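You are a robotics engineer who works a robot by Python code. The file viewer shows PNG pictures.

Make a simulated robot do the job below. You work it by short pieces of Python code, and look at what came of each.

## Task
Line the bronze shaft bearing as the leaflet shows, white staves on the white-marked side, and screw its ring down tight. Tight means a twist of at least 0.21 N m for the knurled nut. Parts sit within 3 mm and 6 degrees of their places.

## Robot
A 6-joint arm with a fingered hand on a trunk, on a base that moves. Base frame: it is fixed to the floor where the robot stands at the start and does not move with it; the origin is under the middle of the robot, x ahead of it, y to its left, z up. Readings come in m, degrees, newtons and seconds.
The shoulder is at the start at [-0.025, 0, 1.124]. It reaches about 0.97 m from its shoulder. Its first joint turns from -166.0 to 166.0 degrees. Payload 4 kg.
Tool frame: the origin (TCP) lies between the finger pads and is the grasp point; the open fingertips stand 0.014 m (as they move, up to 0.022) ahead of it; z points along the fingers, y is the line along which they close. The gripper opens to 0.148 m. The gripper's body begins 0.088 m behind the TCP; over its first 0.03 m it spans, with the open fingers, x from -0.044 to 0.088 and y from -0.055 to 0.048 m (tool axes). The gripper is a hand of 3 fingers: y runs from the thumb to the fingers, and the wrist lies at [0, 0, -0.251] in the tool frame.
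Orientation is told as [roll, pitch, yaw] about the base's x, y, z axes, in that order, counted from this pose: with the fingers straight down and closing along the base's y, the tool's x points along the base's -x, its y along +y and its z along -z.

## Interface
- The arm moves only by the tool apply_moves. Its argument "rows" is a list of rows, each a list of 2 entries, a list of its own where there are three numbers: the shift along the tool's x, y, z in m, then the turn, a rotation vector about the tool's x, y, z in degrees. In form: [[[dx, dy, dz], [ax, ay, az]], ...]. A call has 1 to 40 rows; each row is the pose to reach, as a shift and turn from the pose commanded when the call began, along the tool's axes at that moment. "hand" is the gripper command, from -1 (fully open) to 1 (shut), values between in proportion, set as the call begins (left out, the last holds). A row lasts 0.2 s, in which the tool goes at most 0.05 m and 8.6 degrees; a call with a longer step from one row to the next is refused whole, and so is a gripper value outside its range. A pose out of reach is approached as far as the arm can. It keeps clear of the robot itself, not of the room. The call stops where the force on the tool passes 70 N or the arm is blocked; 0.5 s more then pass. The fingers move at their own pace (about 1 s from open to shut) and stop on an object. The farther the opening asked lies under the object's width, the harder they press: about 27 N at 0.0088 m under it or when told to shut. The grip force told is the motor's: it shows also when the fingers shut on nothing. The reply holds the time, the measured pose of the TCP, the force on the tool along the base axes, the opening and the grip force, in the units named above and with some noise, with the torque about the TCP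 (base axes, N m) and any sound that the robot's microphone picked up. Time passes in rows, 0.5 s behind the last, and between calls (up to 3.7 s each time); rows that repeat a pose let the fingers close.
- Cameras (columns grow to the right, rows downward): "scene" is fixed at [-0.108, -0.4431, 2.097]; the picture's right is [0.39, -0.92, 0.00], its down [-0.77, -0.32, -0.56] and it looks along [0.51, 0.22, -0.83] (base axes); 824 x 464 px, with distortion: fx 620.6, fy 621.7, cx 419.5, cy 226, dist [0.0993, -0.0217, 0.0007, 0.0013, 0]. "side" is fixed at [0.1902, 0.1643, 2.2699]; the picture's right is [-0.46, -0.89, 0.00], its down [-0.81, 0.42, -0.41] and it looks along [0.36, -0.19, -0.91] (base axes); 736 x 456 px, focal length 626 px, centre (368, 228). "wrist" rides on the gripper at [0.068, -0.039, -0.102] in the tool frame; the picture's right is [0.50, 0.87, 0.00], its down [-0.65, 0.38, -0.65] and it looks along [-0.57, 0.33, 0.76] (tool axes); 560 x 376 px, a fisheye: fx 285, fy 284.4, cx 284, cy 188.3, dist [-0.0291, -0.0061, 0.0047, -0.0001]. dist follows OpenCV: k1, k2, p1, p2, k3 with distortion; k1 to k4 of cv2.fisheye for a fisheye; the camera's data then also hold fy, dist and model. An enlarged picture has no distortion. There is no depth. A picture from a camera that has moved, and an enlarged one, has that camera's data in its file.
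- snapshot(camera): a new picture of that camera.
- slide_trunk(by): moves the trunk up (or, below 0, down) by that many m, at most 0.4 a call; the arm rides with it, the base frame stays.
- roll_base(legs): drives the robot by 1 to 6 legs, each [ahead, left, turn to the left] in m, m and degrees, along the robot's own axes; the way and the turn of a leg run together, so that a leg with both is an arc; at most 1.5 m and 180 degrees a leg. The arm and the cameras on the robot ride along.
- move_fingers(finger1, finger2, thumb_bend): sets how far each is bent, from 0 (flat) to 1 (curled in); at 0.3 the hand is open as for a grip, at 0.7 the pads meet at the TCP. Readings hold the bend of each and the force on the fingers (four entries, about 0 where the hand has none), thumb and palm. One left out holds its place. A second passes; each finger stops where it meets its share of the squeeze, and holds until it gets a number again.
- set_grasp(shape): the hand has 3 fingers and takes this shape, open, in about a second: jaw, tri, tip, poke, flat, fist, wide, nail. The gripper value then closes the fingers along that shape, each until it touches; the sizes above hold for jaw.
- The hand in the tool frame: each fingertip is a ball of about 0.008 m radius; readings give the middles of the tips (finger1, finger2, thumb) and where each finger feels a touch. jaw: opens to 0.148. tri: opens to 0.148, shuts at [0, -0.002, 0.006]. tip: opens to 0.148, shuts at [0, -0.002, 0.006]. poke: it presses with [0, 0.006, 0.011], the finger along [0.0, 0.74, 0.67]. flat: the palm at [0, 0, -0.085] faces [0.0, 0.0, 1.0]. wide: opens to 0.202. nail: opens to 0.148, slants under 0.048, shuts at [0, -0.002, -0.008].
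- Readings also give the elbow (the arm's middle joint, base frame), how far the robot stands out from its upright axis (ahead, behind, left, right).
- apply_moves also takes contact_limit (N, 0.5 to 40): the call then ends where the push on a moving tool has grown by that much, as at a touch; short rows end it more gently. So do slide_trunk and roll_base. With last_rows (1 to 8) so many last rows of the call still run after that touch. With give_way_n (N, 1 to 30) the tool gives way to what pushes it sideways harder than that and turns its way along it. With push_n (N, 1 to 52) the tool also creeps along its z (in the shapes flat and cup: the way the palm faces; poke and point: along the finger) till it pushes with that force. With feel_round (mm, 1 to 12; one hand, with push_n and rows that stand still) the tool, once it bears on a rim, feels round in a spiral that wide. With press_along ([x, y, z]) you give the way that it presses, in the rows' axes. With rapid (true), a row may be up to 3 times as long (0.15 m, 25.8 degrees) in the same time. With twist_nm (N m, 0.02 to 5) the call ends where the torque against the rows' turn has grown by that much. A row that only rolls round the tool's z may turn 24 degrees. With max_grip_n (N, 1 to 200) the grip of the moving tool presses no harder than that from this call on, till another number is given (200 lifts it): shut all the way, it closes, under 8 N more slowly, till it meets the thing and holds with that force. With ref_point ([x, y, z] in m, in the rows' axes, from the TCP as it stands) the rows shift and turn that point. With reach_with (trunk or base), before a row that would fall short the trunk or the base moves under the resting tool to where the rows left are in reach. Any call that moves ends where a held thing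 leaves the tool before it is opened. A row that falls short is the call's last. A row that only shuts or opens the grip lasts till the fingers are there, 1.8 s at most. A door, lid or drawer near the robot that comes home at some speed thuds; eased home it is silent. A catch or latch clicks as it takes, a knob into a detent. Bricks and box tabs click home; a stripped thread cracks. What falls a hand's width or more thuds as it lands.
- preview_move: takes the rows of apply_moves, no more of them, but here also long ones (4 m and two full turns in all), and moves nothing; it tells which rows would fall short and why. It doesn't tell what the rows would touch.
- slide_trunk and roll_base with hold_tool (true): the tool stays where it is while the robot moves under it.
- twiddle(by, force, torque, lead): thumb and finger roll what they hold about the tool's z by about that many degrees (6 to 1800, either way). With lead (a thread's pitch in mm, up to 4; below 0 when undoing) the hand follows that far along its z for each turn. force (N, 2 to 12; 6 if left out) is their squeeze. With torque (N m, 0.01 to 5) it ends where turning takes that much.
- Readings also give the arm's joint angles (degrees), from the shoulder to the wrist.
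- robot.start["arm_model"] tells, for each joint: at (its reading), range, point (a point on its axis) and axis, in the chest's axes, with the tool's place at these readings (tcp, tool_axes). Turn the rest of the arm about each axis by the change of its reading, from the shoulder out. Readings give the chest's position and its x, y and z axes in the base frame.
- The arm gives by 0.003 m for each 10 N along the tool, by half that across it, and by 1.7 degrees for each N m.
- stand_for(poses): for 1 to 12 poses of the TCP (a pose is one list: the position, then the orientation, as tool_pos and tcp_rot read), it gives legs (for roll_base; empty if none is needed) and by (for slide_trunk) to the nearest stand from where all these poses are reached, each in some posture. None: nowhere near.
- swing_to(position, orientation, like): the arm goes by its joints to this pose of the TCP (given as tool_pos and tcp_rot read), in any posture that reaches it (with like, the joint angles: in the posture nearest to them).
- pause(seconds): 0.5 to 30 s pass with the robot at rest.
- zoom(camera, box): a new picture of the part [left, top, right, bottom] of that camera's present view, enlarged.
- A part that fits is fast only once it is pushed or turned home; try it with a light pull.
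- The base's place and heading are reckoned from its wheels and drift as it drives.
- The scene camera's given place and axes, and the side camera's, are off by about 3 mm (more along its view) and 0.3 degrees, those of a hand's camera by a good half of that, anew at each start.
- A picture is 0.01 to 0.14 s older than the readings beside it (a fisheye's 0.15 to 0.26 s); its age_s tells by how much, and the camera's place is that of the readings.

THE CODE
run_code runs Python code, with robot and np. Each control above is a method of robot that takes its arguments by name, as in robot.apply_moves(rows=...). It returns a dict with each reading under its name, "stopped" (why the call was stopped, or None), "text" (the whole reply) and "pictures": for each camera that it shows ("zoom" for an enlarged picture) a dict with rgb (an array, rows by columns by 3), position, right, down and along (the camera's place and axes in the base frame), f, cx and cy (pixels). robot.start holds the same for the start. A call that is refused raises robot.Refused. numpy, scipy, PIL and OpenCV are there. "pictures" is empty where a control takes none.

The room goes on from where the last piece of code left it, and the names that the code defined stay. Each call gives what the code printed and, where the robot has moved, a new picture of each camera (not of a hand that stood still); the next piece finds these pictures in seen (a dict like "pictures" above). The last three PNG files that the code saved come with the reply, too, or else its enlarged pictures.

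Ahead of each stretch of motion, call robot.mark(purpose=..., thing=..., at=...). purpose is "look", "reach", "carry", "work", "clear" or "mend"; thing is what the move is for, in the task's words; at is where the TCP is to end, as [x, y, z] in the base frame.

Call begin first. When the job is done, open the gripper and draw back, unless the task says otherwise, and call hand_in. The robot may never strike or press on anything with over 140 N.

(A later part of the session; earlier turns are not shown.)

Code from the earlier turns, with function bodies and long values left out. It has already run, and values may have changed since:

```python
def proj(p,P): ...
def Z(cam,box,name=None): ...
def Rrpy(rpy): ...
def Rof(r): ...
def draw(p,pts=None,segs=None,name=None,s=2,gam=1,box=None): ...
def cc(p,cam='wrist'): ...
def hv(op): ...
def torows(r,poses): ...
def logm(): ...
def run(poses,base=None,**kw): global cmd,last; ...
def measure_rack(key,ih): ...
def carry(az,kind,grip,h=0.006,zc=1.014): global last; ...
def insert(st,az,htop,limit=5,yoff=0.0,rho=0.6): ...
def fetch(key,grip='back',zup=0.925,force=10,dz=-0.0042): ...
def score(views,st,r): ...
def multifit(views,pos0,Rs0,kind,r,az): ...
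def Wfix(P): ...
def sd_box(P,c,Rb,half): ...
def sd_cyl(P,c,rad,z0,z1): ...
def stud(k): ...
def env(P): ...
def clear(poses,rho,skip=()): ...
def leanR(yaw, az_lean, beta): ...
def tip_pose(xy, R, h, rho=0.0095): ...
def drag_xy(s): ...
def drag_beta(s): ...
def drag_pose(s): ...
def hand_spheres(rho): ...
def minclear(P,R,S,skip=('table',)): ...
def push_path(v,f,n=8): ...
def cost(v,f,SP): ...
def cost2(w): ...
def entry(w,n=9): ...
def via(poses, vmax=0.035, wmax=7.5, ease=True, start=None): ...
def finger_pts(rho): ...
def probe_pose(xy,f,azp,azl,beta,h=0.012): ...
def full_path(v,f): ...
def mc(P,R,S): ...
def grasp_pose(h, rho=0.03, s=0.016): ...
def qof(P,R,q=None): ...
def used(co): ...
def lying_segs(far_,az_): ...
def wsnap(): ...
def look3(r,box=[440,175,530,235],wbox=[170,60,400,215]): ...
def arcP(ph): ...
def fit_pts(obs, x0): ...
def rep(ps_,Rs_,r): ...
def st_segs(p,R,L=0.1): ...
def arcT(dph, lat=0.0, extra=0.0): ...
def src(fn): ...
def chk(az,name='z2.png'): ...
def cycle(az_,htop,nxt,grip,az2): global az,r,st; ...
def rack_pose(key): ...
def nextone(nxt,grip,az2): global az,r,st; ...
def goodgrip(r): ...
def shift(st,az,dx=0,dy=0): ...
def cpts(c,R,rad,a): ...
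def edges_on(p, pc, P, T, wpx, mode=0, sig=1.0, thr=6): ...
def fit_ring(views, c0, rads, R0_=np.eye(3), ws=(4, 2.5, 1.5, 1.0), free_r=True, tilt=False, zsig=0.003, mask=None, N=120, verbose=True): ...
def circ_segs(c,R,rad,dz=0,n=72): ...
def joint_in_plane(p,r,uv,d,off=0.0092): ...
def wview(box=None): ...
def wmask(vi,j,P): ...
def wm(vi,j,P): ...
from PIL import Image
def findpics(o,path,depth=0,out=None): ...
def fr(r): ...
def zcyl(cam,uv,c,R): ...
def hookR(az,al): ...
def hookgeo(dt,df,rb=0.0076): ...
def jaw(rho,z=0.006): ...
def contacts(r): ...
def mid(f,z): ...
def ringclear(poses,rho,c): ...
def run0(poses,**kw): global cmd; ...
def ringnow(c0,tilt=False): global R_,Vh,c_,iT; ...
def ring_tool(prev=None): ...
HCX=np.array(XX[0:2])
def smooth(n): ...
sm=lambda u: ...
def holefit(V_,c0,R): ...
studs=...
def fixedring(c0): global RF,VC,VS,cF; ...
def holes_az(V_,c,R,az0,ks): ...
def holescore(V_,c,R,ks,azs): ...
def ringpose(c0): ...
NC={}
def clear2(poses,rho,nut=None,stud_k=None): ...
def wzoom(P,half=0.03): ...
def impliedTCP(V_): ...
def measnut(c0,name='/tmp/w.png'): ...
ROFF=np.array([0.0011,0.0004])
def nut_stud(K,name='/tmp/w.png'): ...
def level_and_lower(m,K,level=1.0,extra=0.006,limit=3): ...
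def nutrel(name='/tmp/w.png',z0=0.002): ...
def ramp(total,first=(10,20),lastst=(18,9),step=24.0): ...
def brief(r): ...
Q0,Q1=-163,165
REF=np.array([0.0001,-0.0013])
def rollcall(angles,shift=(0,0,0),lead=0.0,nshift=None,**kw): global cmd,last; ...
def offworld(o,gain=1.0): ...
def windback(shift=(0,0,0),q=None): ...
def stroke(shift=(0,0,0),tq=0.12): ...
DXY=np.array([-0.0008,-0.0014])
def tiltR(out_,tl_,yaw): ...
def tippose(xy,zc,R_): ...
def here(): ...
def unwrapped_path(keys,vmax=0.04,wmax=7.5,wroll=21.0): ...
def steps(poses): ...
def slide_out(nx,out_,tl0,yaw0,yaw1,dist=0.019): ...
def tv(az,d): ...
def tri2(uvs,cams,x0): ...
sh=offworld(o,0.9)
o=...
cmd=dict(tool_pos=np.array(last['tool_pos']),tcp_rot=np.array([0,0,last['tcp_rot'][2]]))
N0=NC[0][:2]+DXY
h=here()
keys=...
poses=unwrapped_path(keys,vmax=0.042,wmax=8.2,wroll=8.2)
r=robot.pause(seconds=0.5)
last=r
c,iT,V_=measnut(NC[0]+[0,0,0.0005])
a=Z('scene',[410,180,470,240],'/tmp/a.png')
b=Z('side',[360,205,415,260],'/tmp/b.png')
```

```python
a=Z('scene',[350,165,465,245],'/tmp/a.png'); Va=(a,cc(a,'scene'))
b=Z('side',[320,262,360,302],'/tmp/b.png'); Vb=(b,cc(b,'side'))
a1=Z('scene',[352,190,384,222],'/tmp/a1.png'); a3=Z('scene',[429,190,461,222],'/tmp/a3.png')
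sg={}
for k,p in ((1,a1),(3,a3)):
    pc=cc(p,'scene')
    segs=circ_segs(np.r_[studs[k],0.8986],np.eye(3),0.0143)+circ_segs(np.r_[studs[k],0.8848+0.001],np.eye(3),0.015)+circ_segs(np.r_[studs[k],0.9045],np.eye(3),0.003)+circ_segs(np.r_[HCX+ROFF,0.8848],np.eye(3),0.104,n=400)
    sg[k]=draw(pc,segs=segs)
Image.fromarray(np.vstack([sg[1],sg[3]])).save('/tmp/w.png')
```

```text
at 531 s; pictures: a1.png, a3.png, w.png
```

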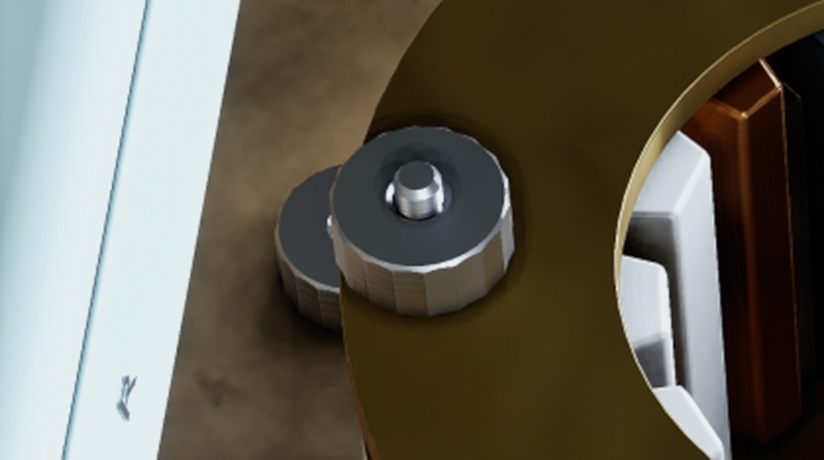

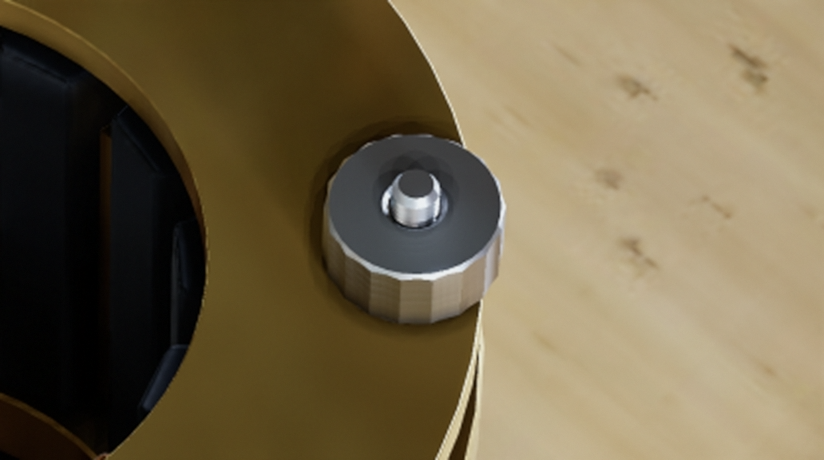

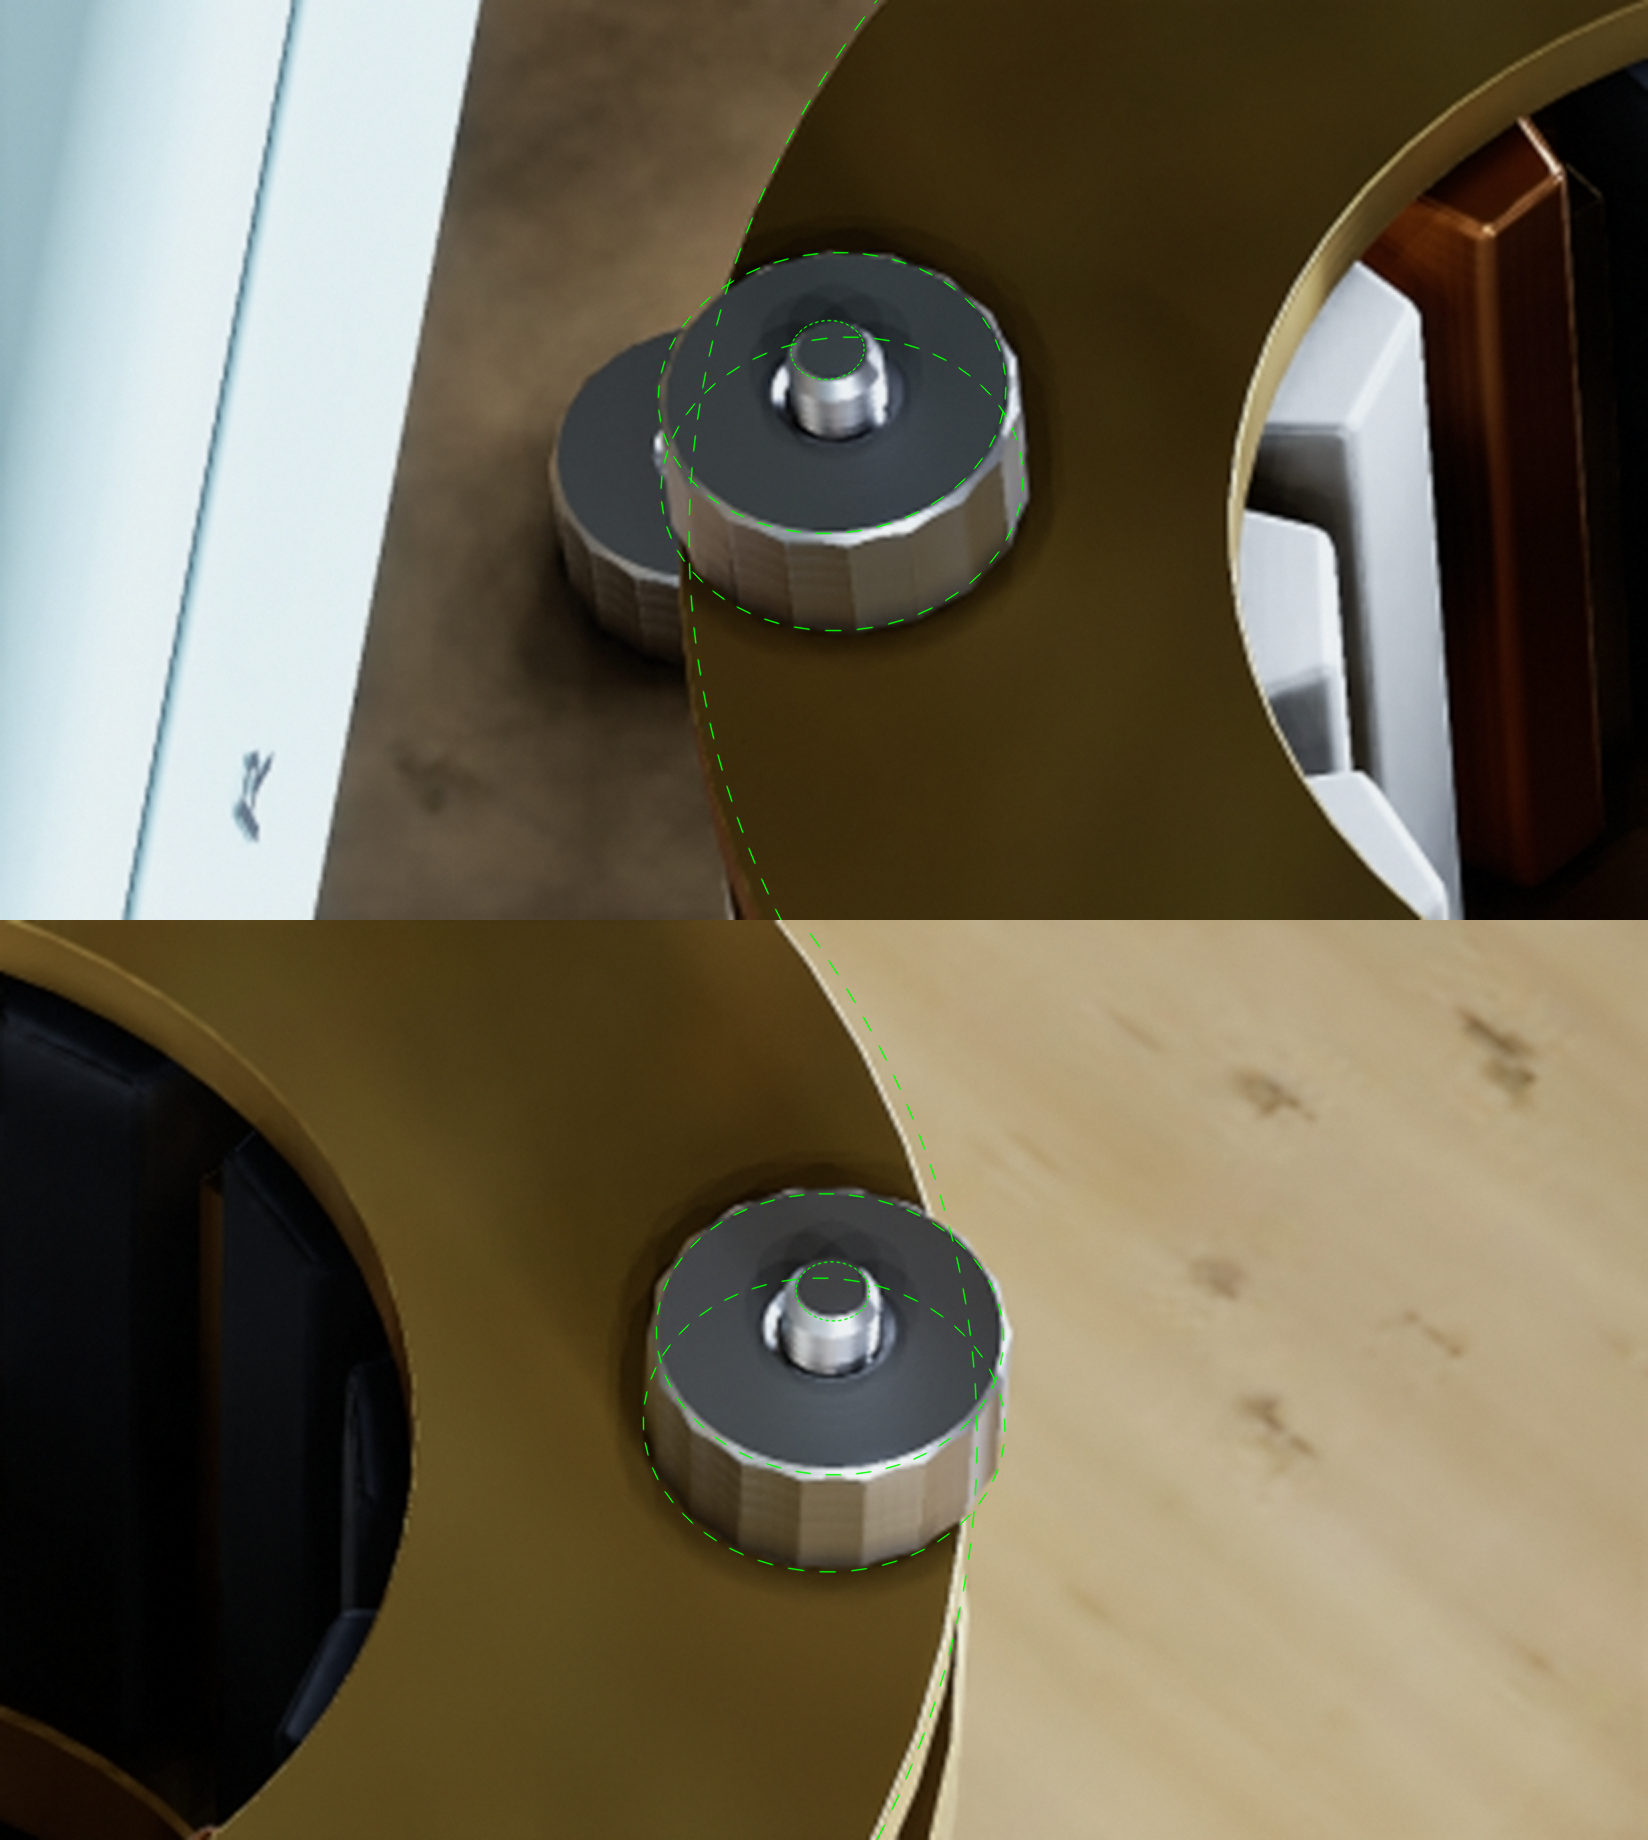

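```python
print(last['tool_pos'],cmd)
Rc=Rof(cmd); Pc=np.array(cmd['tool_pos'])
e=(c-iT)[:2]-(Rc@np.r_[REF,0])[:2]; dz=0.7772-last['tool_pos'][2]; print(e,dz)
Rv=Rrpy([0,0,75])
poses=[(Pc+np.r_[e*0.7,dz*0.35],Rv),(Pc+np.r_[e,dz*0.75],Rv),(Pc+np.r_[e,dz*0.95],Rv),(Pc+np.r_[e,dz],Rv)]
r=run0(poses); fr(r)
r=robot.apply_moves(rows=[[[0,0,0],[0,0,0]]]*2,hand=1.0,max_grip_n=10); last=r; fr(r)
o=nutrel(z0=0.003)
```

```text
[0.816, 0.0539, 0.8032] {'tool_pos': array([0.8141, 0.0548, 0.8013]), 'tcp_rot': array([ 0.03  , -0.0151, 74.94  ])}
[-0.0025  0.0009] -0.026000000000000023
off cmd [ 1.57 -1.48  1.82  0.15  0.17 -0.4 ]
t 532.6 pos [0.8131, 0.0543, 0.7771] [0.2, -0.1, 74.6] F [0.4, 0.1, -0.8] mean None T [0.02, -0.04, 0.03] op 0.0416 grip 0.1 ff [0.0, 0.1, 0.0, 0.0, 0.0, 0.0]
  rho [0.0284 0.0292 0.0289] z [0.006  0.0059 0.006 ] touch [] stopped None
t 534.1 pos [0.8132, 0.0543, 0.7772] [0.2, -0.1, 74.5] F [-0.1, 0.0, 0.7] mean [-0.05, 0.07, 0.08] T [0.02, 0.0, 0.03] op 0.0237 grip 6.6 ff [5.9, 7.3, 0.0, 0.0, 6.6, 0.0]
  rho [0.0191 0.0198 0.0198] z [0.0047 0.0061 0.0059] touch [(0.0131, 0.0045), (0.0159, 0.0061), (0.0151, 0.0053)] stopped None
nut top in tool mm [ 0.2 -1.   2.8] world [0.8124 0.0553 0.7725]
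at 534 s; pictures: scene, wrist, side, w.png
```

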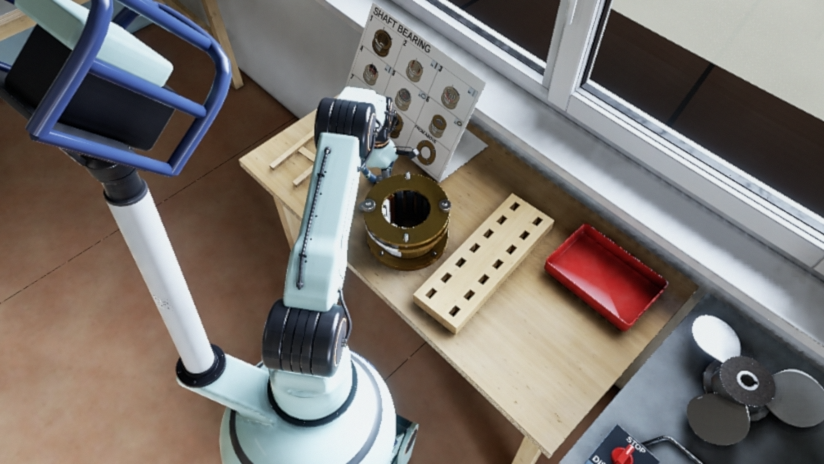

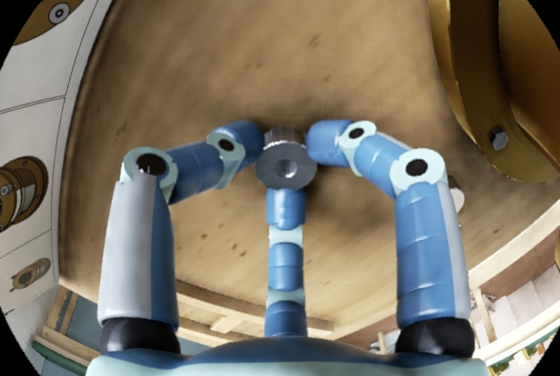

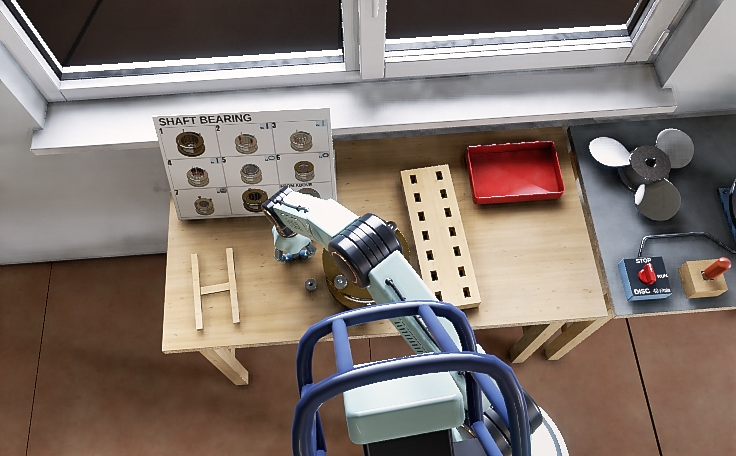

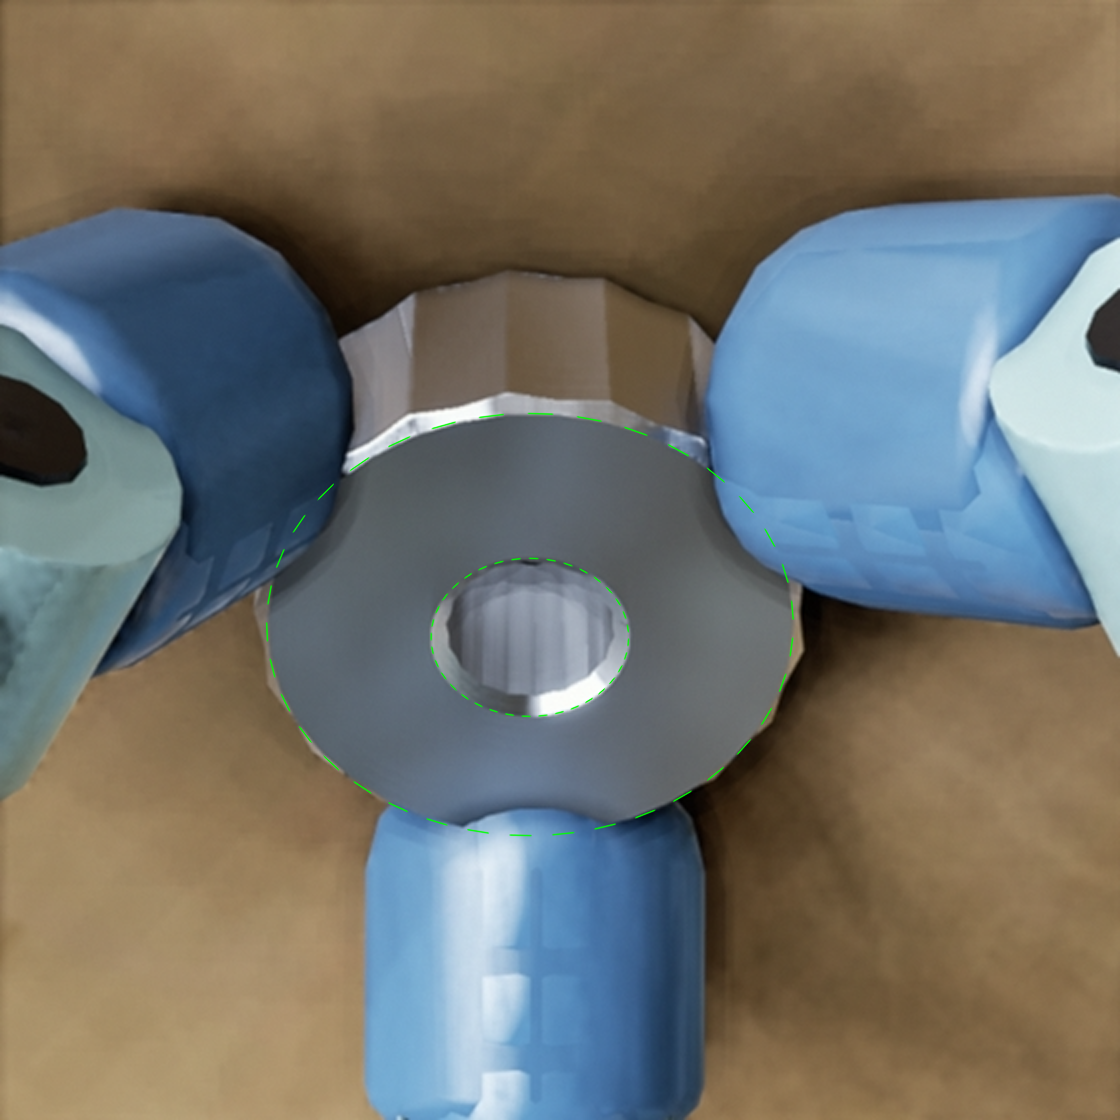

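```python
K=0; left=[1]
cmd=dict(tool_pos=np.array(last['tool_pos']),tcp_rot=np.array([0,0,75.]))
h=here(); S=studs[K]+DXY
keys=[(h,(0,0),75),(h+[0,0,0.025],(0,0),75),(np.r_[h[:2]-[0.001,0.002],0.865],(0,0),75),(np.r_[h[:2]+(S-h[:2])*0.18,0.918],(0,0),76),
      (np.r_[h[:2]+(S-h[:2])*0.65,0.934],(0,0),79),(np.r_[S,0.9225],(0,0),80)]
poses=unwrapped_path(keys,vmax=0.036,wmax=8.2,wroll=8.2)
cl=clear2(poses,0.021,nut=0); print(steps(poses),cl)
assert min(v[0] for v in cl.values())>8
robot.mark(purpose='carry',thing='knurled nut',at=[float(S[0]),float(S[1]),0.908])
poses=[(poses[0][0]*0.35+np.array(cmd['tool_pos'])*0.65,poses[0][1])]+poses+[poses[-1]]*2
r=run(poses,base=cmd); fr(r); print(r['joint angles'])
def fixednut(c0,K):
    vs=[]
    for camn,nm in (('scene','/tmp/a.png'),('side','/tmp/b.png')):
        full=robot.snapshot(camera=camn)['pictures'][camn]; uv=proj(cc(full,camn),np.array(c0)[None])[0]
        p=Z(camn,[uv[0]-22,uv[1]-22,uv[0]+22,uv[1]+22]); vs.append((p,cc(p,camn)))
    cN,_,_=fit_ring(vs,np.array(c0),[(0.0142,0),(0.0053,0)],free_r=False,tilt=False,zsig=0.002,ws=(2,1.2,0.8,0.5),N=64)
    print('stud-nut by fixed cams',((studs[K]-cN[:2])*1000).round(1))
    for v,nm in zip(vs,('/tmp/a.png','/tmp/b.png')): draw(v[1],segs=circ_segs(cN,np.eye(3),0.0142)+circ_segs(cN,np.eye(3),0.0053),name=nm)
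    return cN,vs
c0=np.array(last['tool_pos'])+Rof(last)@np.r_[REF,0.003]-np.r_[DXY,0.0005]
cN,vs=fixednut(c0,K)
m=nut_stud(K)
```

```text
[(14, 0.0, 0.0), (27, 0.0, 0.0), (34, 0.0, 0.0), (34, 0.0, -0.1), (34, 0.0, -0.6), (33, 0.0, -1.7), (32, 0.0, -1.6), (21, 0.0, -0.6), (12, 0.0, -0.2), (7, 0.0, -0.1)] {'table': (16.8, 0, 'tip'), 'ring': (24.0, 2, 'link'), 'stud0': (14.5, 9, 'tip')}
off cmd [ 0.63  0.64 -1.2   0.2  -0.04 -0.4 ]
t 536.8 pos [0.7654, -0.0477, 0.9273] [0.0, -0.2, 79.6] F [0.4, 0.8, -0.5] mean [-0.01, -0.15, -1.19] T [0.0, 0.0, 0.01] op 0.0235 grip 9.4 ff [8.4, 11.6, 0.0, 0.0, 8.9, 0.0]
  rho [0.0185 0.0198 0.0192] z [0.0047 0.0061 0.0061] touch [(0.0131, 0.0061), (0.0153, 0.0058), (0.0139, 0.0058)] stopped None
[-6.2, 32.6, 0.0, 92.6, -0.8, 47.1, -163.2]
ring [ 0.7654 -0.0461  0.9231] tilt [-0.  0.] radii [0.0142 0.0053] [(36, 0.09), (64, 0.08), (25, 0.16), (29, 0.12)]
stud-nut by fixed cams [ 0.1 -0.8]
ring [ 0.7671 -0.049   0.9271] tilt [-3.  -0.3] radii [0.0141 0.0053] [(67, 0.08), (94, 0.03)]
ring [ 0.6808 -0.082   0.8849] tilt [-0. -0.] radii [0.104  0.0584] [(103, 0.33), (104, 0.31)]
ring [ 0.7656 -0.0465  0.8849] tilt [0. 0.] radii [0.0053] [(26, 0.15)]
nut top-iT [ 0.8 -1.3 -1. ] axis [-0.005  0.052  0.999] | nut bottom over stud top 8.2
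stud - nut bottom: by ring [-2.9  1.8] by hole [-2.7  2.8]
at 537 s; pictures: scene, wrist, side, a.png, b.png, w.png
```

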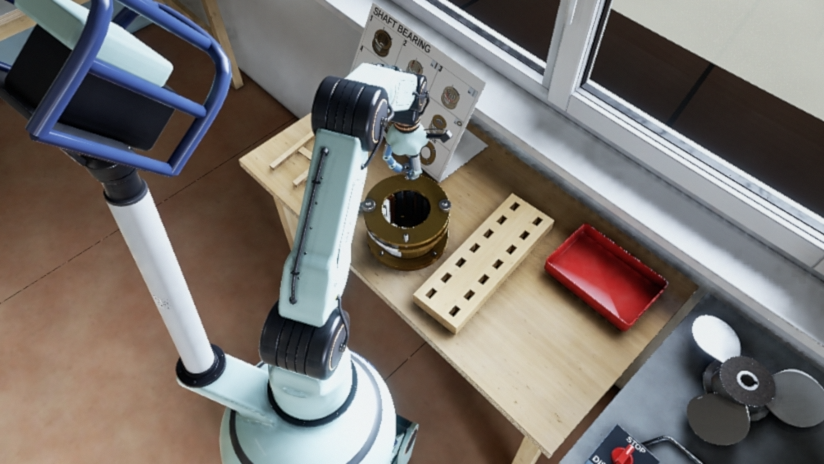

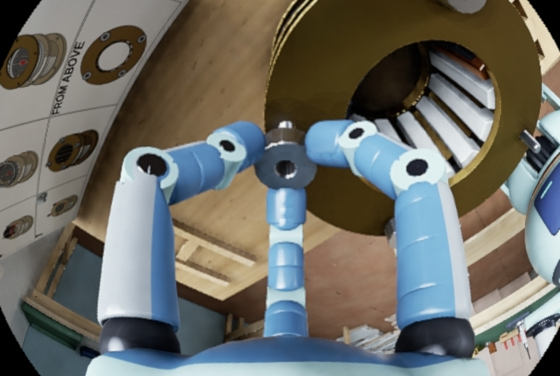

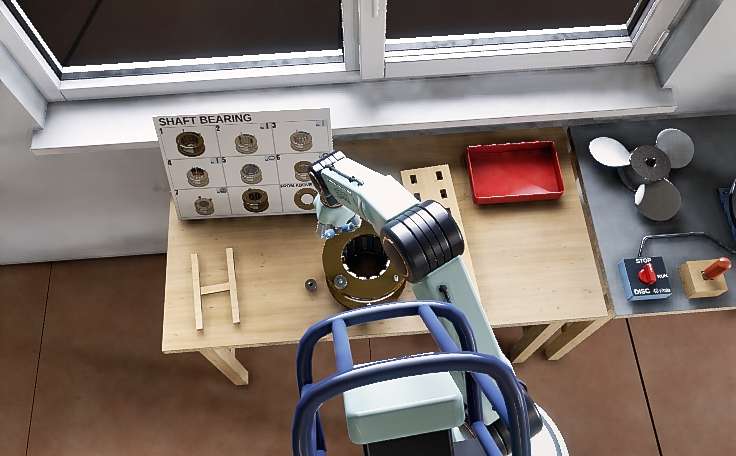

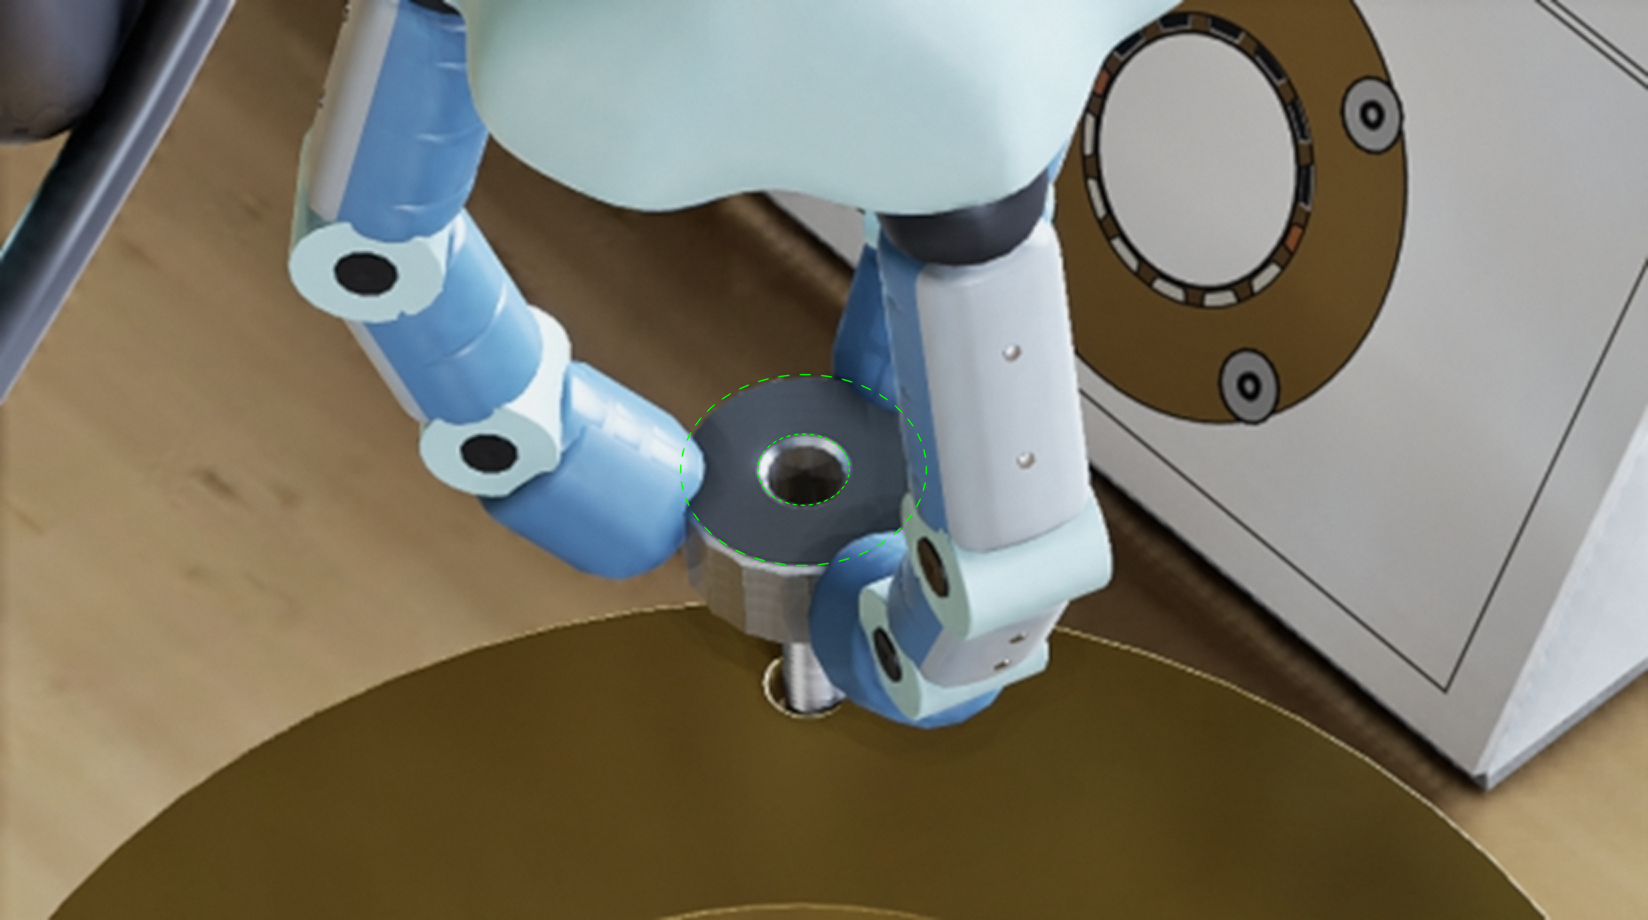

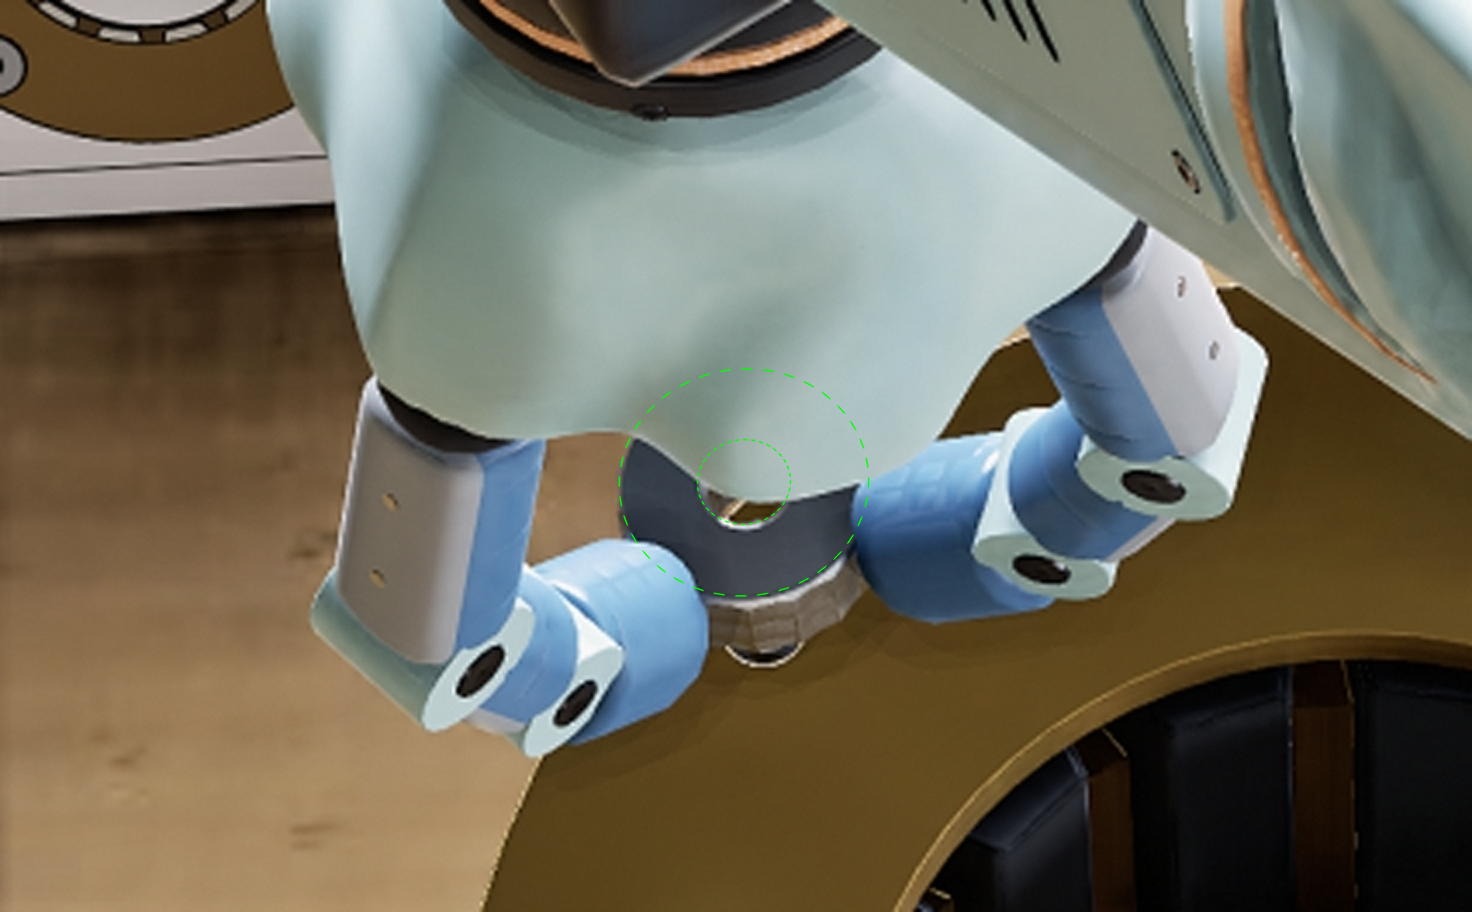

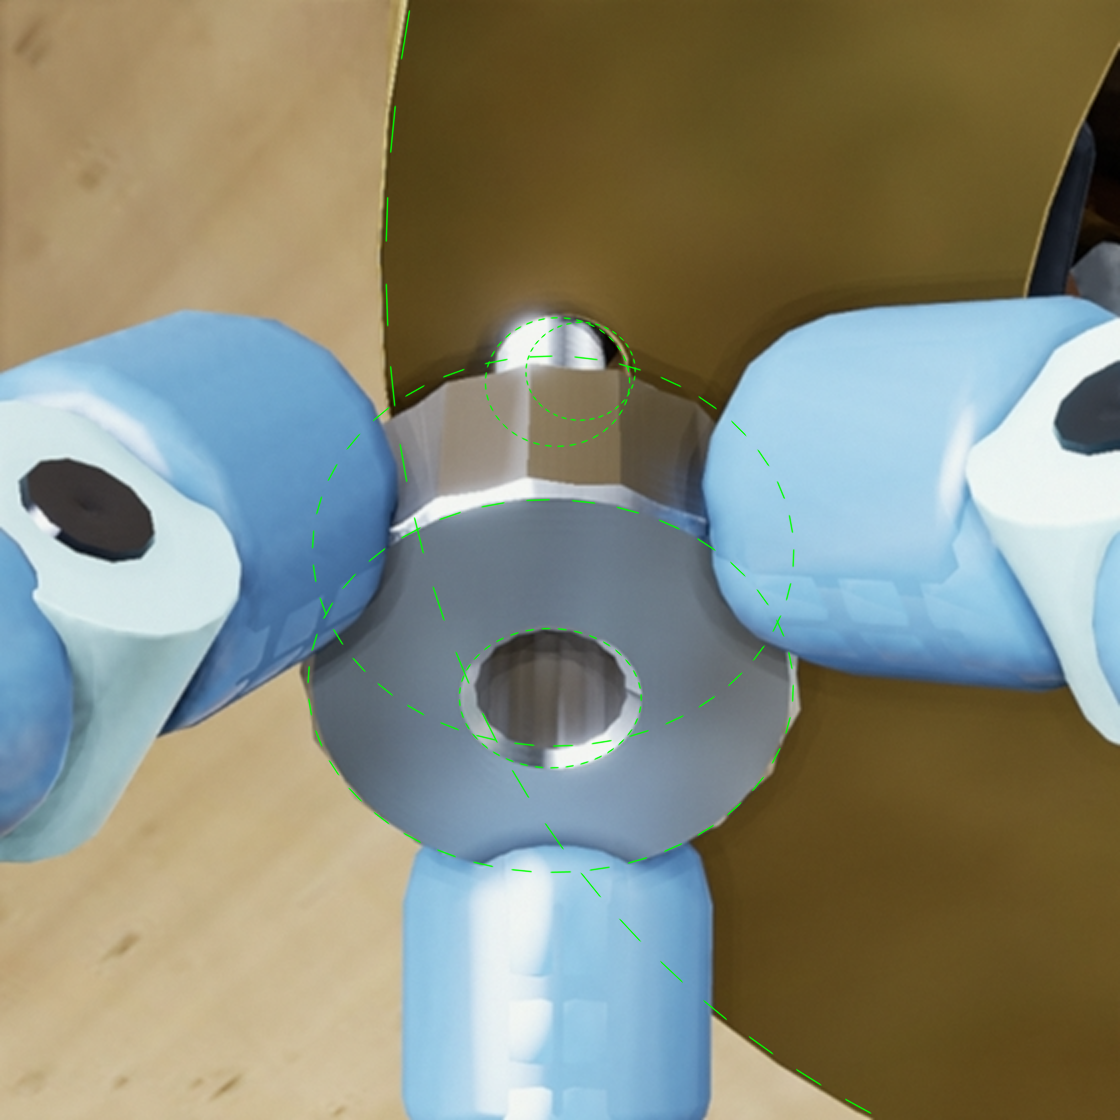

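```python
P1=np.array(cmd['tool_pos'])+[-0.0001,-0.0006,0]; R1=Rof(cmd); z0=last['tool_pos'][2]
zs=list(np.arange(0.002,z0-0.905,0.003))+[z0-0.9045]
poses=[(P1-[0,0,d],R1) for d in zs]
r=run(poses,base=cmd,contact_limit=4); fr(r); print(cmd)
o=nutrel(z0=0.003)
```

```text
STOPPED stopped in row 8: the force on the tool changed by as much as was asked; the commanded pose now lies on the row's line, as far along as the tool got
off cmd [ 1.33  0.45 -0.    0.17 -0.03 -0.34]
t 539.2 pos [0.7661, -0.0484, 0.9088] [0.0, -0.2, 79.6] F [2.9, 0.4, 0.8] mean None T [-0.03, -0.02, 0.01] op 0.0239 grip 9.9 ff [8.1, 12.6, 0.0, 0.0, 10.3, 0.1]
  rho [0.0191 0.0198 0.0192] z [0.0066 0.0061 0.0061] touch [(0.0133, 0.0068), (0.016, 0.0058), (0.0143, 0.006)] stopped stopped in row 8: the force on the tool changed by as much as was asked; the commanded pose now lies on the row's line, as far along as the tool got
{'tool_pos': array([ 0.765 , -0.0488,  0.9088]), 'tcp_rot': array([-0.0001, -0.0555, 79.889 ])}
nut top in tool mm [ 0.  -0.4  2.3] world [ 0.7654 -0.0489  0.9065]
at 539 s; pictures: scene, wrist, side, w.png
```

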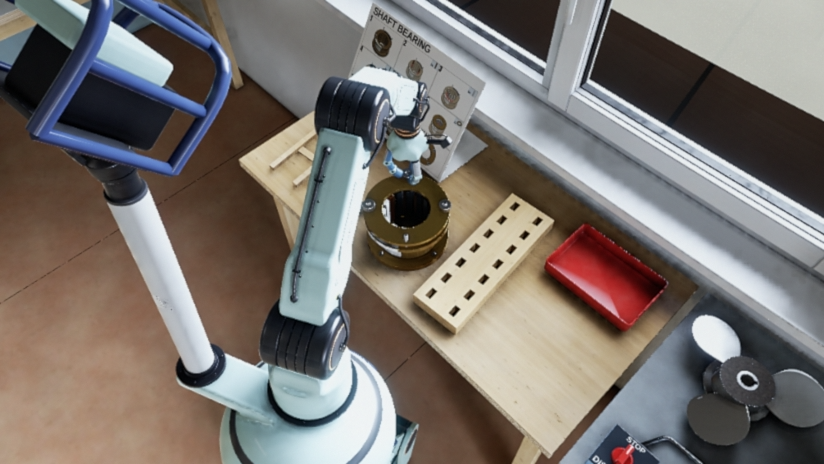

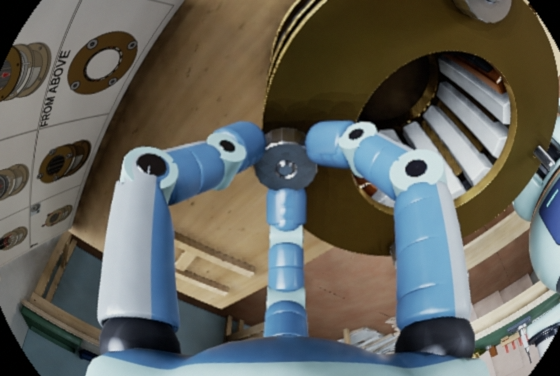

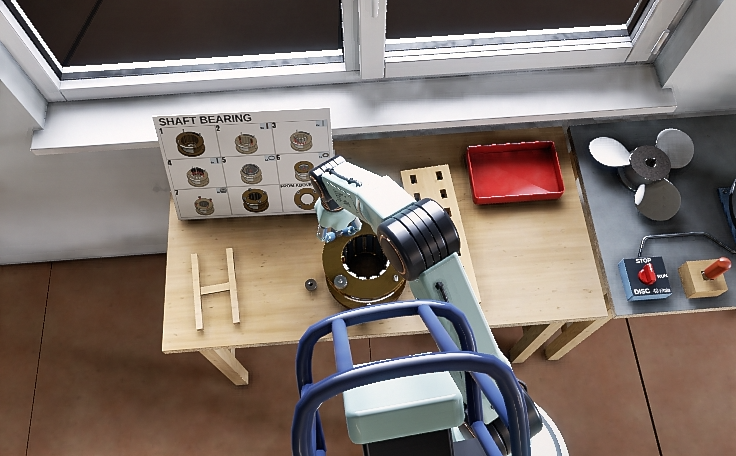

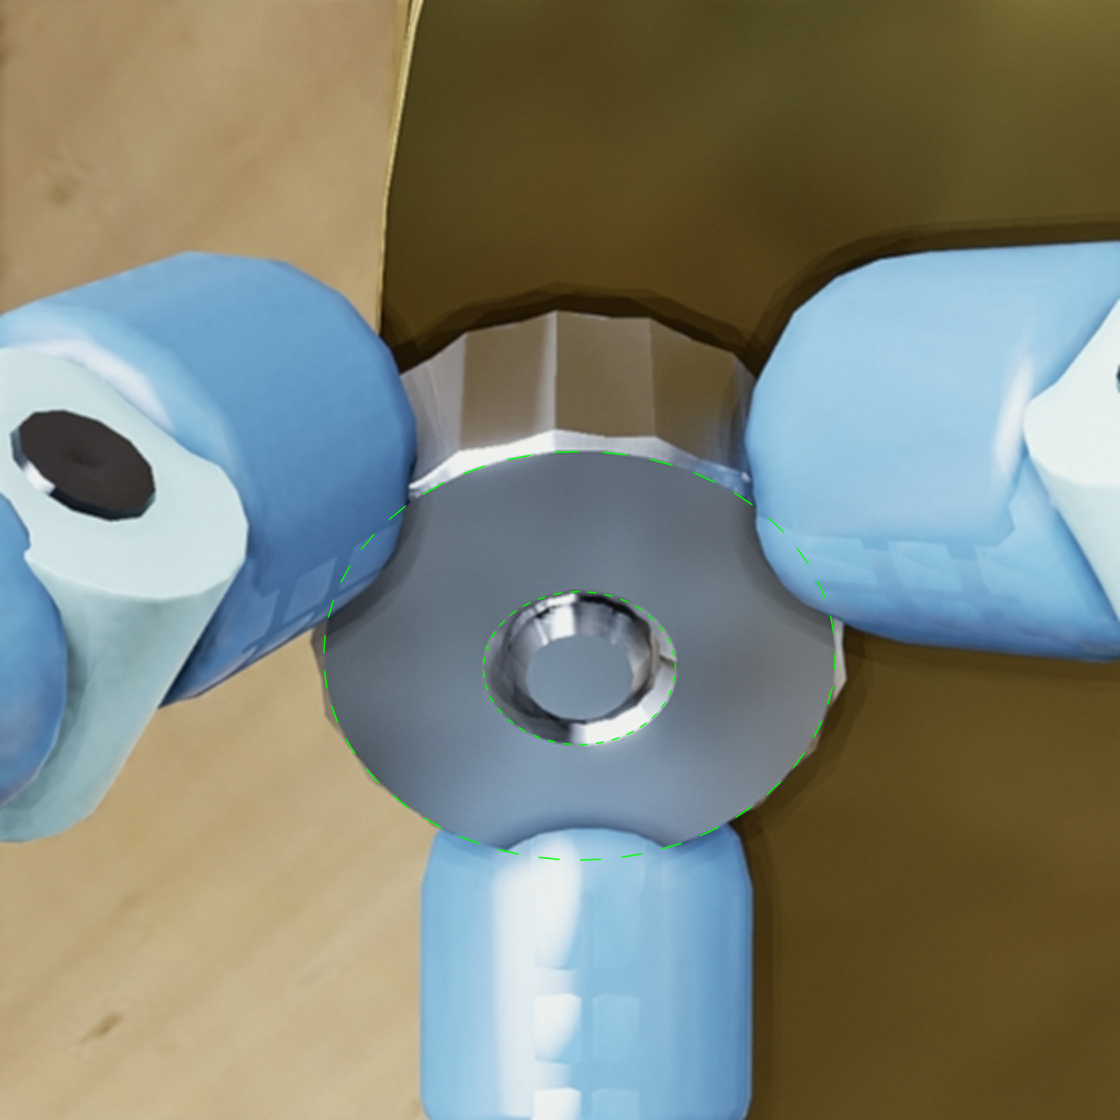

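```python
robot.mark(purpose='work',thing='knurled nut',at=[0.7655,-0.048,0.902])
cmd=dict(tool_pos=np.array(last['tool_pos']),tcp_rot=np.array([0,0,last['tcp_rot'][2]]))
r,a_=rollcall(ramp(Q1-last['joint angles'][6]),shift=(0,0,-0.0005),nshift=2,lead=0.00125,twist_nm=0.12); brief(r); tot=a_
o=nutrel(z0=0.003,name='/tmp/a.png')
if not r['stopped']:
  for i in range(5):
    r,_=windback(); brief(r)
    o=nutrel(z0=0.003); sh=offworld(o,0.7)
    if np.linalg.norm(sh)>0.0025: print('large offset',sh); break
    sh[2]=np.clip(max(0.9022+0.00114,0.9080-0.00125*tot/360)-last['tool_pos'][2],-0.0007,0.0007)
    r,a_=stroke(sh); brief(r); tot+=a_; print('total',tot)
    if r['stopped']: break
  o=nutrel(z0=0.003)
```

```text
t 542.9 pos [0.7656, -0.0489, 0.9074] q7 165.2 F [2.3, 1.6, 3.2] Tz 0.03 op 0.024 ff [8.5, 12.7, 10.5]  
nut top in tool mm [ 0.4 -1.4  2. ] world [ 0.7676 -0.0483  0.9051]
t 547.7 pos [0.7643, -0.0484, 0.9059] q7 -163.7 F [-0.2, 1.0, -0.3] Tz 0.01 op 0.0374 ff [0.0, 0.0, 0.0]  
nut top in tool mm [-0.6 -1.3  0.8] world [ 0.7674 -0.0481  0.9064]
t 552.1 pos [0.7655, -0.0493, 0.9051] q7 165.8 F [1.7, -2.7, -0.2] Tz 0.02 op 0.0259 ff [8.5, 10.2, 7.4]  
total 656.8999999999999
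t 556.6 pos [0.7643, -0.0482, 0.9055] q7 -163.4 F [0.2, -0.6, -0.3] Tz -0.01 op 0.0351 ff [0.0, 0.0, 0.0]  
nut top in tool mm [ 0.1 -1.4  2. ] world [ 0.7675 -0.0483  0.9047]
t 561.1 pos [0.7657, -0.0468, 0.9029] q7 165.3 F [1.7, 1.0, 0.1] Tz 0.02 op 0.0248 ff [9.0, 8.5, 10.4]  
total 985.3
t 565.6 pos [0.7647, -0.0486, 0.9037] q7 -163.4 F [0.4, 0.4, -0.1] Tz 0.0 op 0.0385 ff [0.0, 0.0, 0.0]  
nut top in tool mm [ 1.  -1.6  1.7] world [ 0.7676 -0.0492  0.9041]
t 569.9 pos [0.7651, -0.0498, 0.9041] q7 164.6 F [0.6, 1.3, 0.2] Tz 0.04 op 0.0262 ff [6.6, 9.2, 9.7]  
total 1313.7
t 574.4 pos [0.7654, -0.0484, 0.9041] q7 -162.5 F [0.5, -0.1, 0.1] Tz -0.05 op 0.0379 ff [0.1, 0.1, 0.1]  
nut top in tool mm [-0.6 -0.8  2.9] world [ 0.7672 -0.0482  0.9024]
t 578.0 pos [0.7649, -0.0482, 0.9009] q7 80.3 F [4.1, 0.9, 0.1] Tz 0.12 op 0.0248 ff [6.6, 10.2, 10.0] stopped in row 14: the torque grew by the amount asked; the commanded pose is now the measured one 
total 1556.5
nut top in tool mm [ 2.1 -1.7  1.7] world [ 0.7676 -0.0458  0.9022]
at 578 s; pictures: scene, wrist, side, a.png, w.png
```

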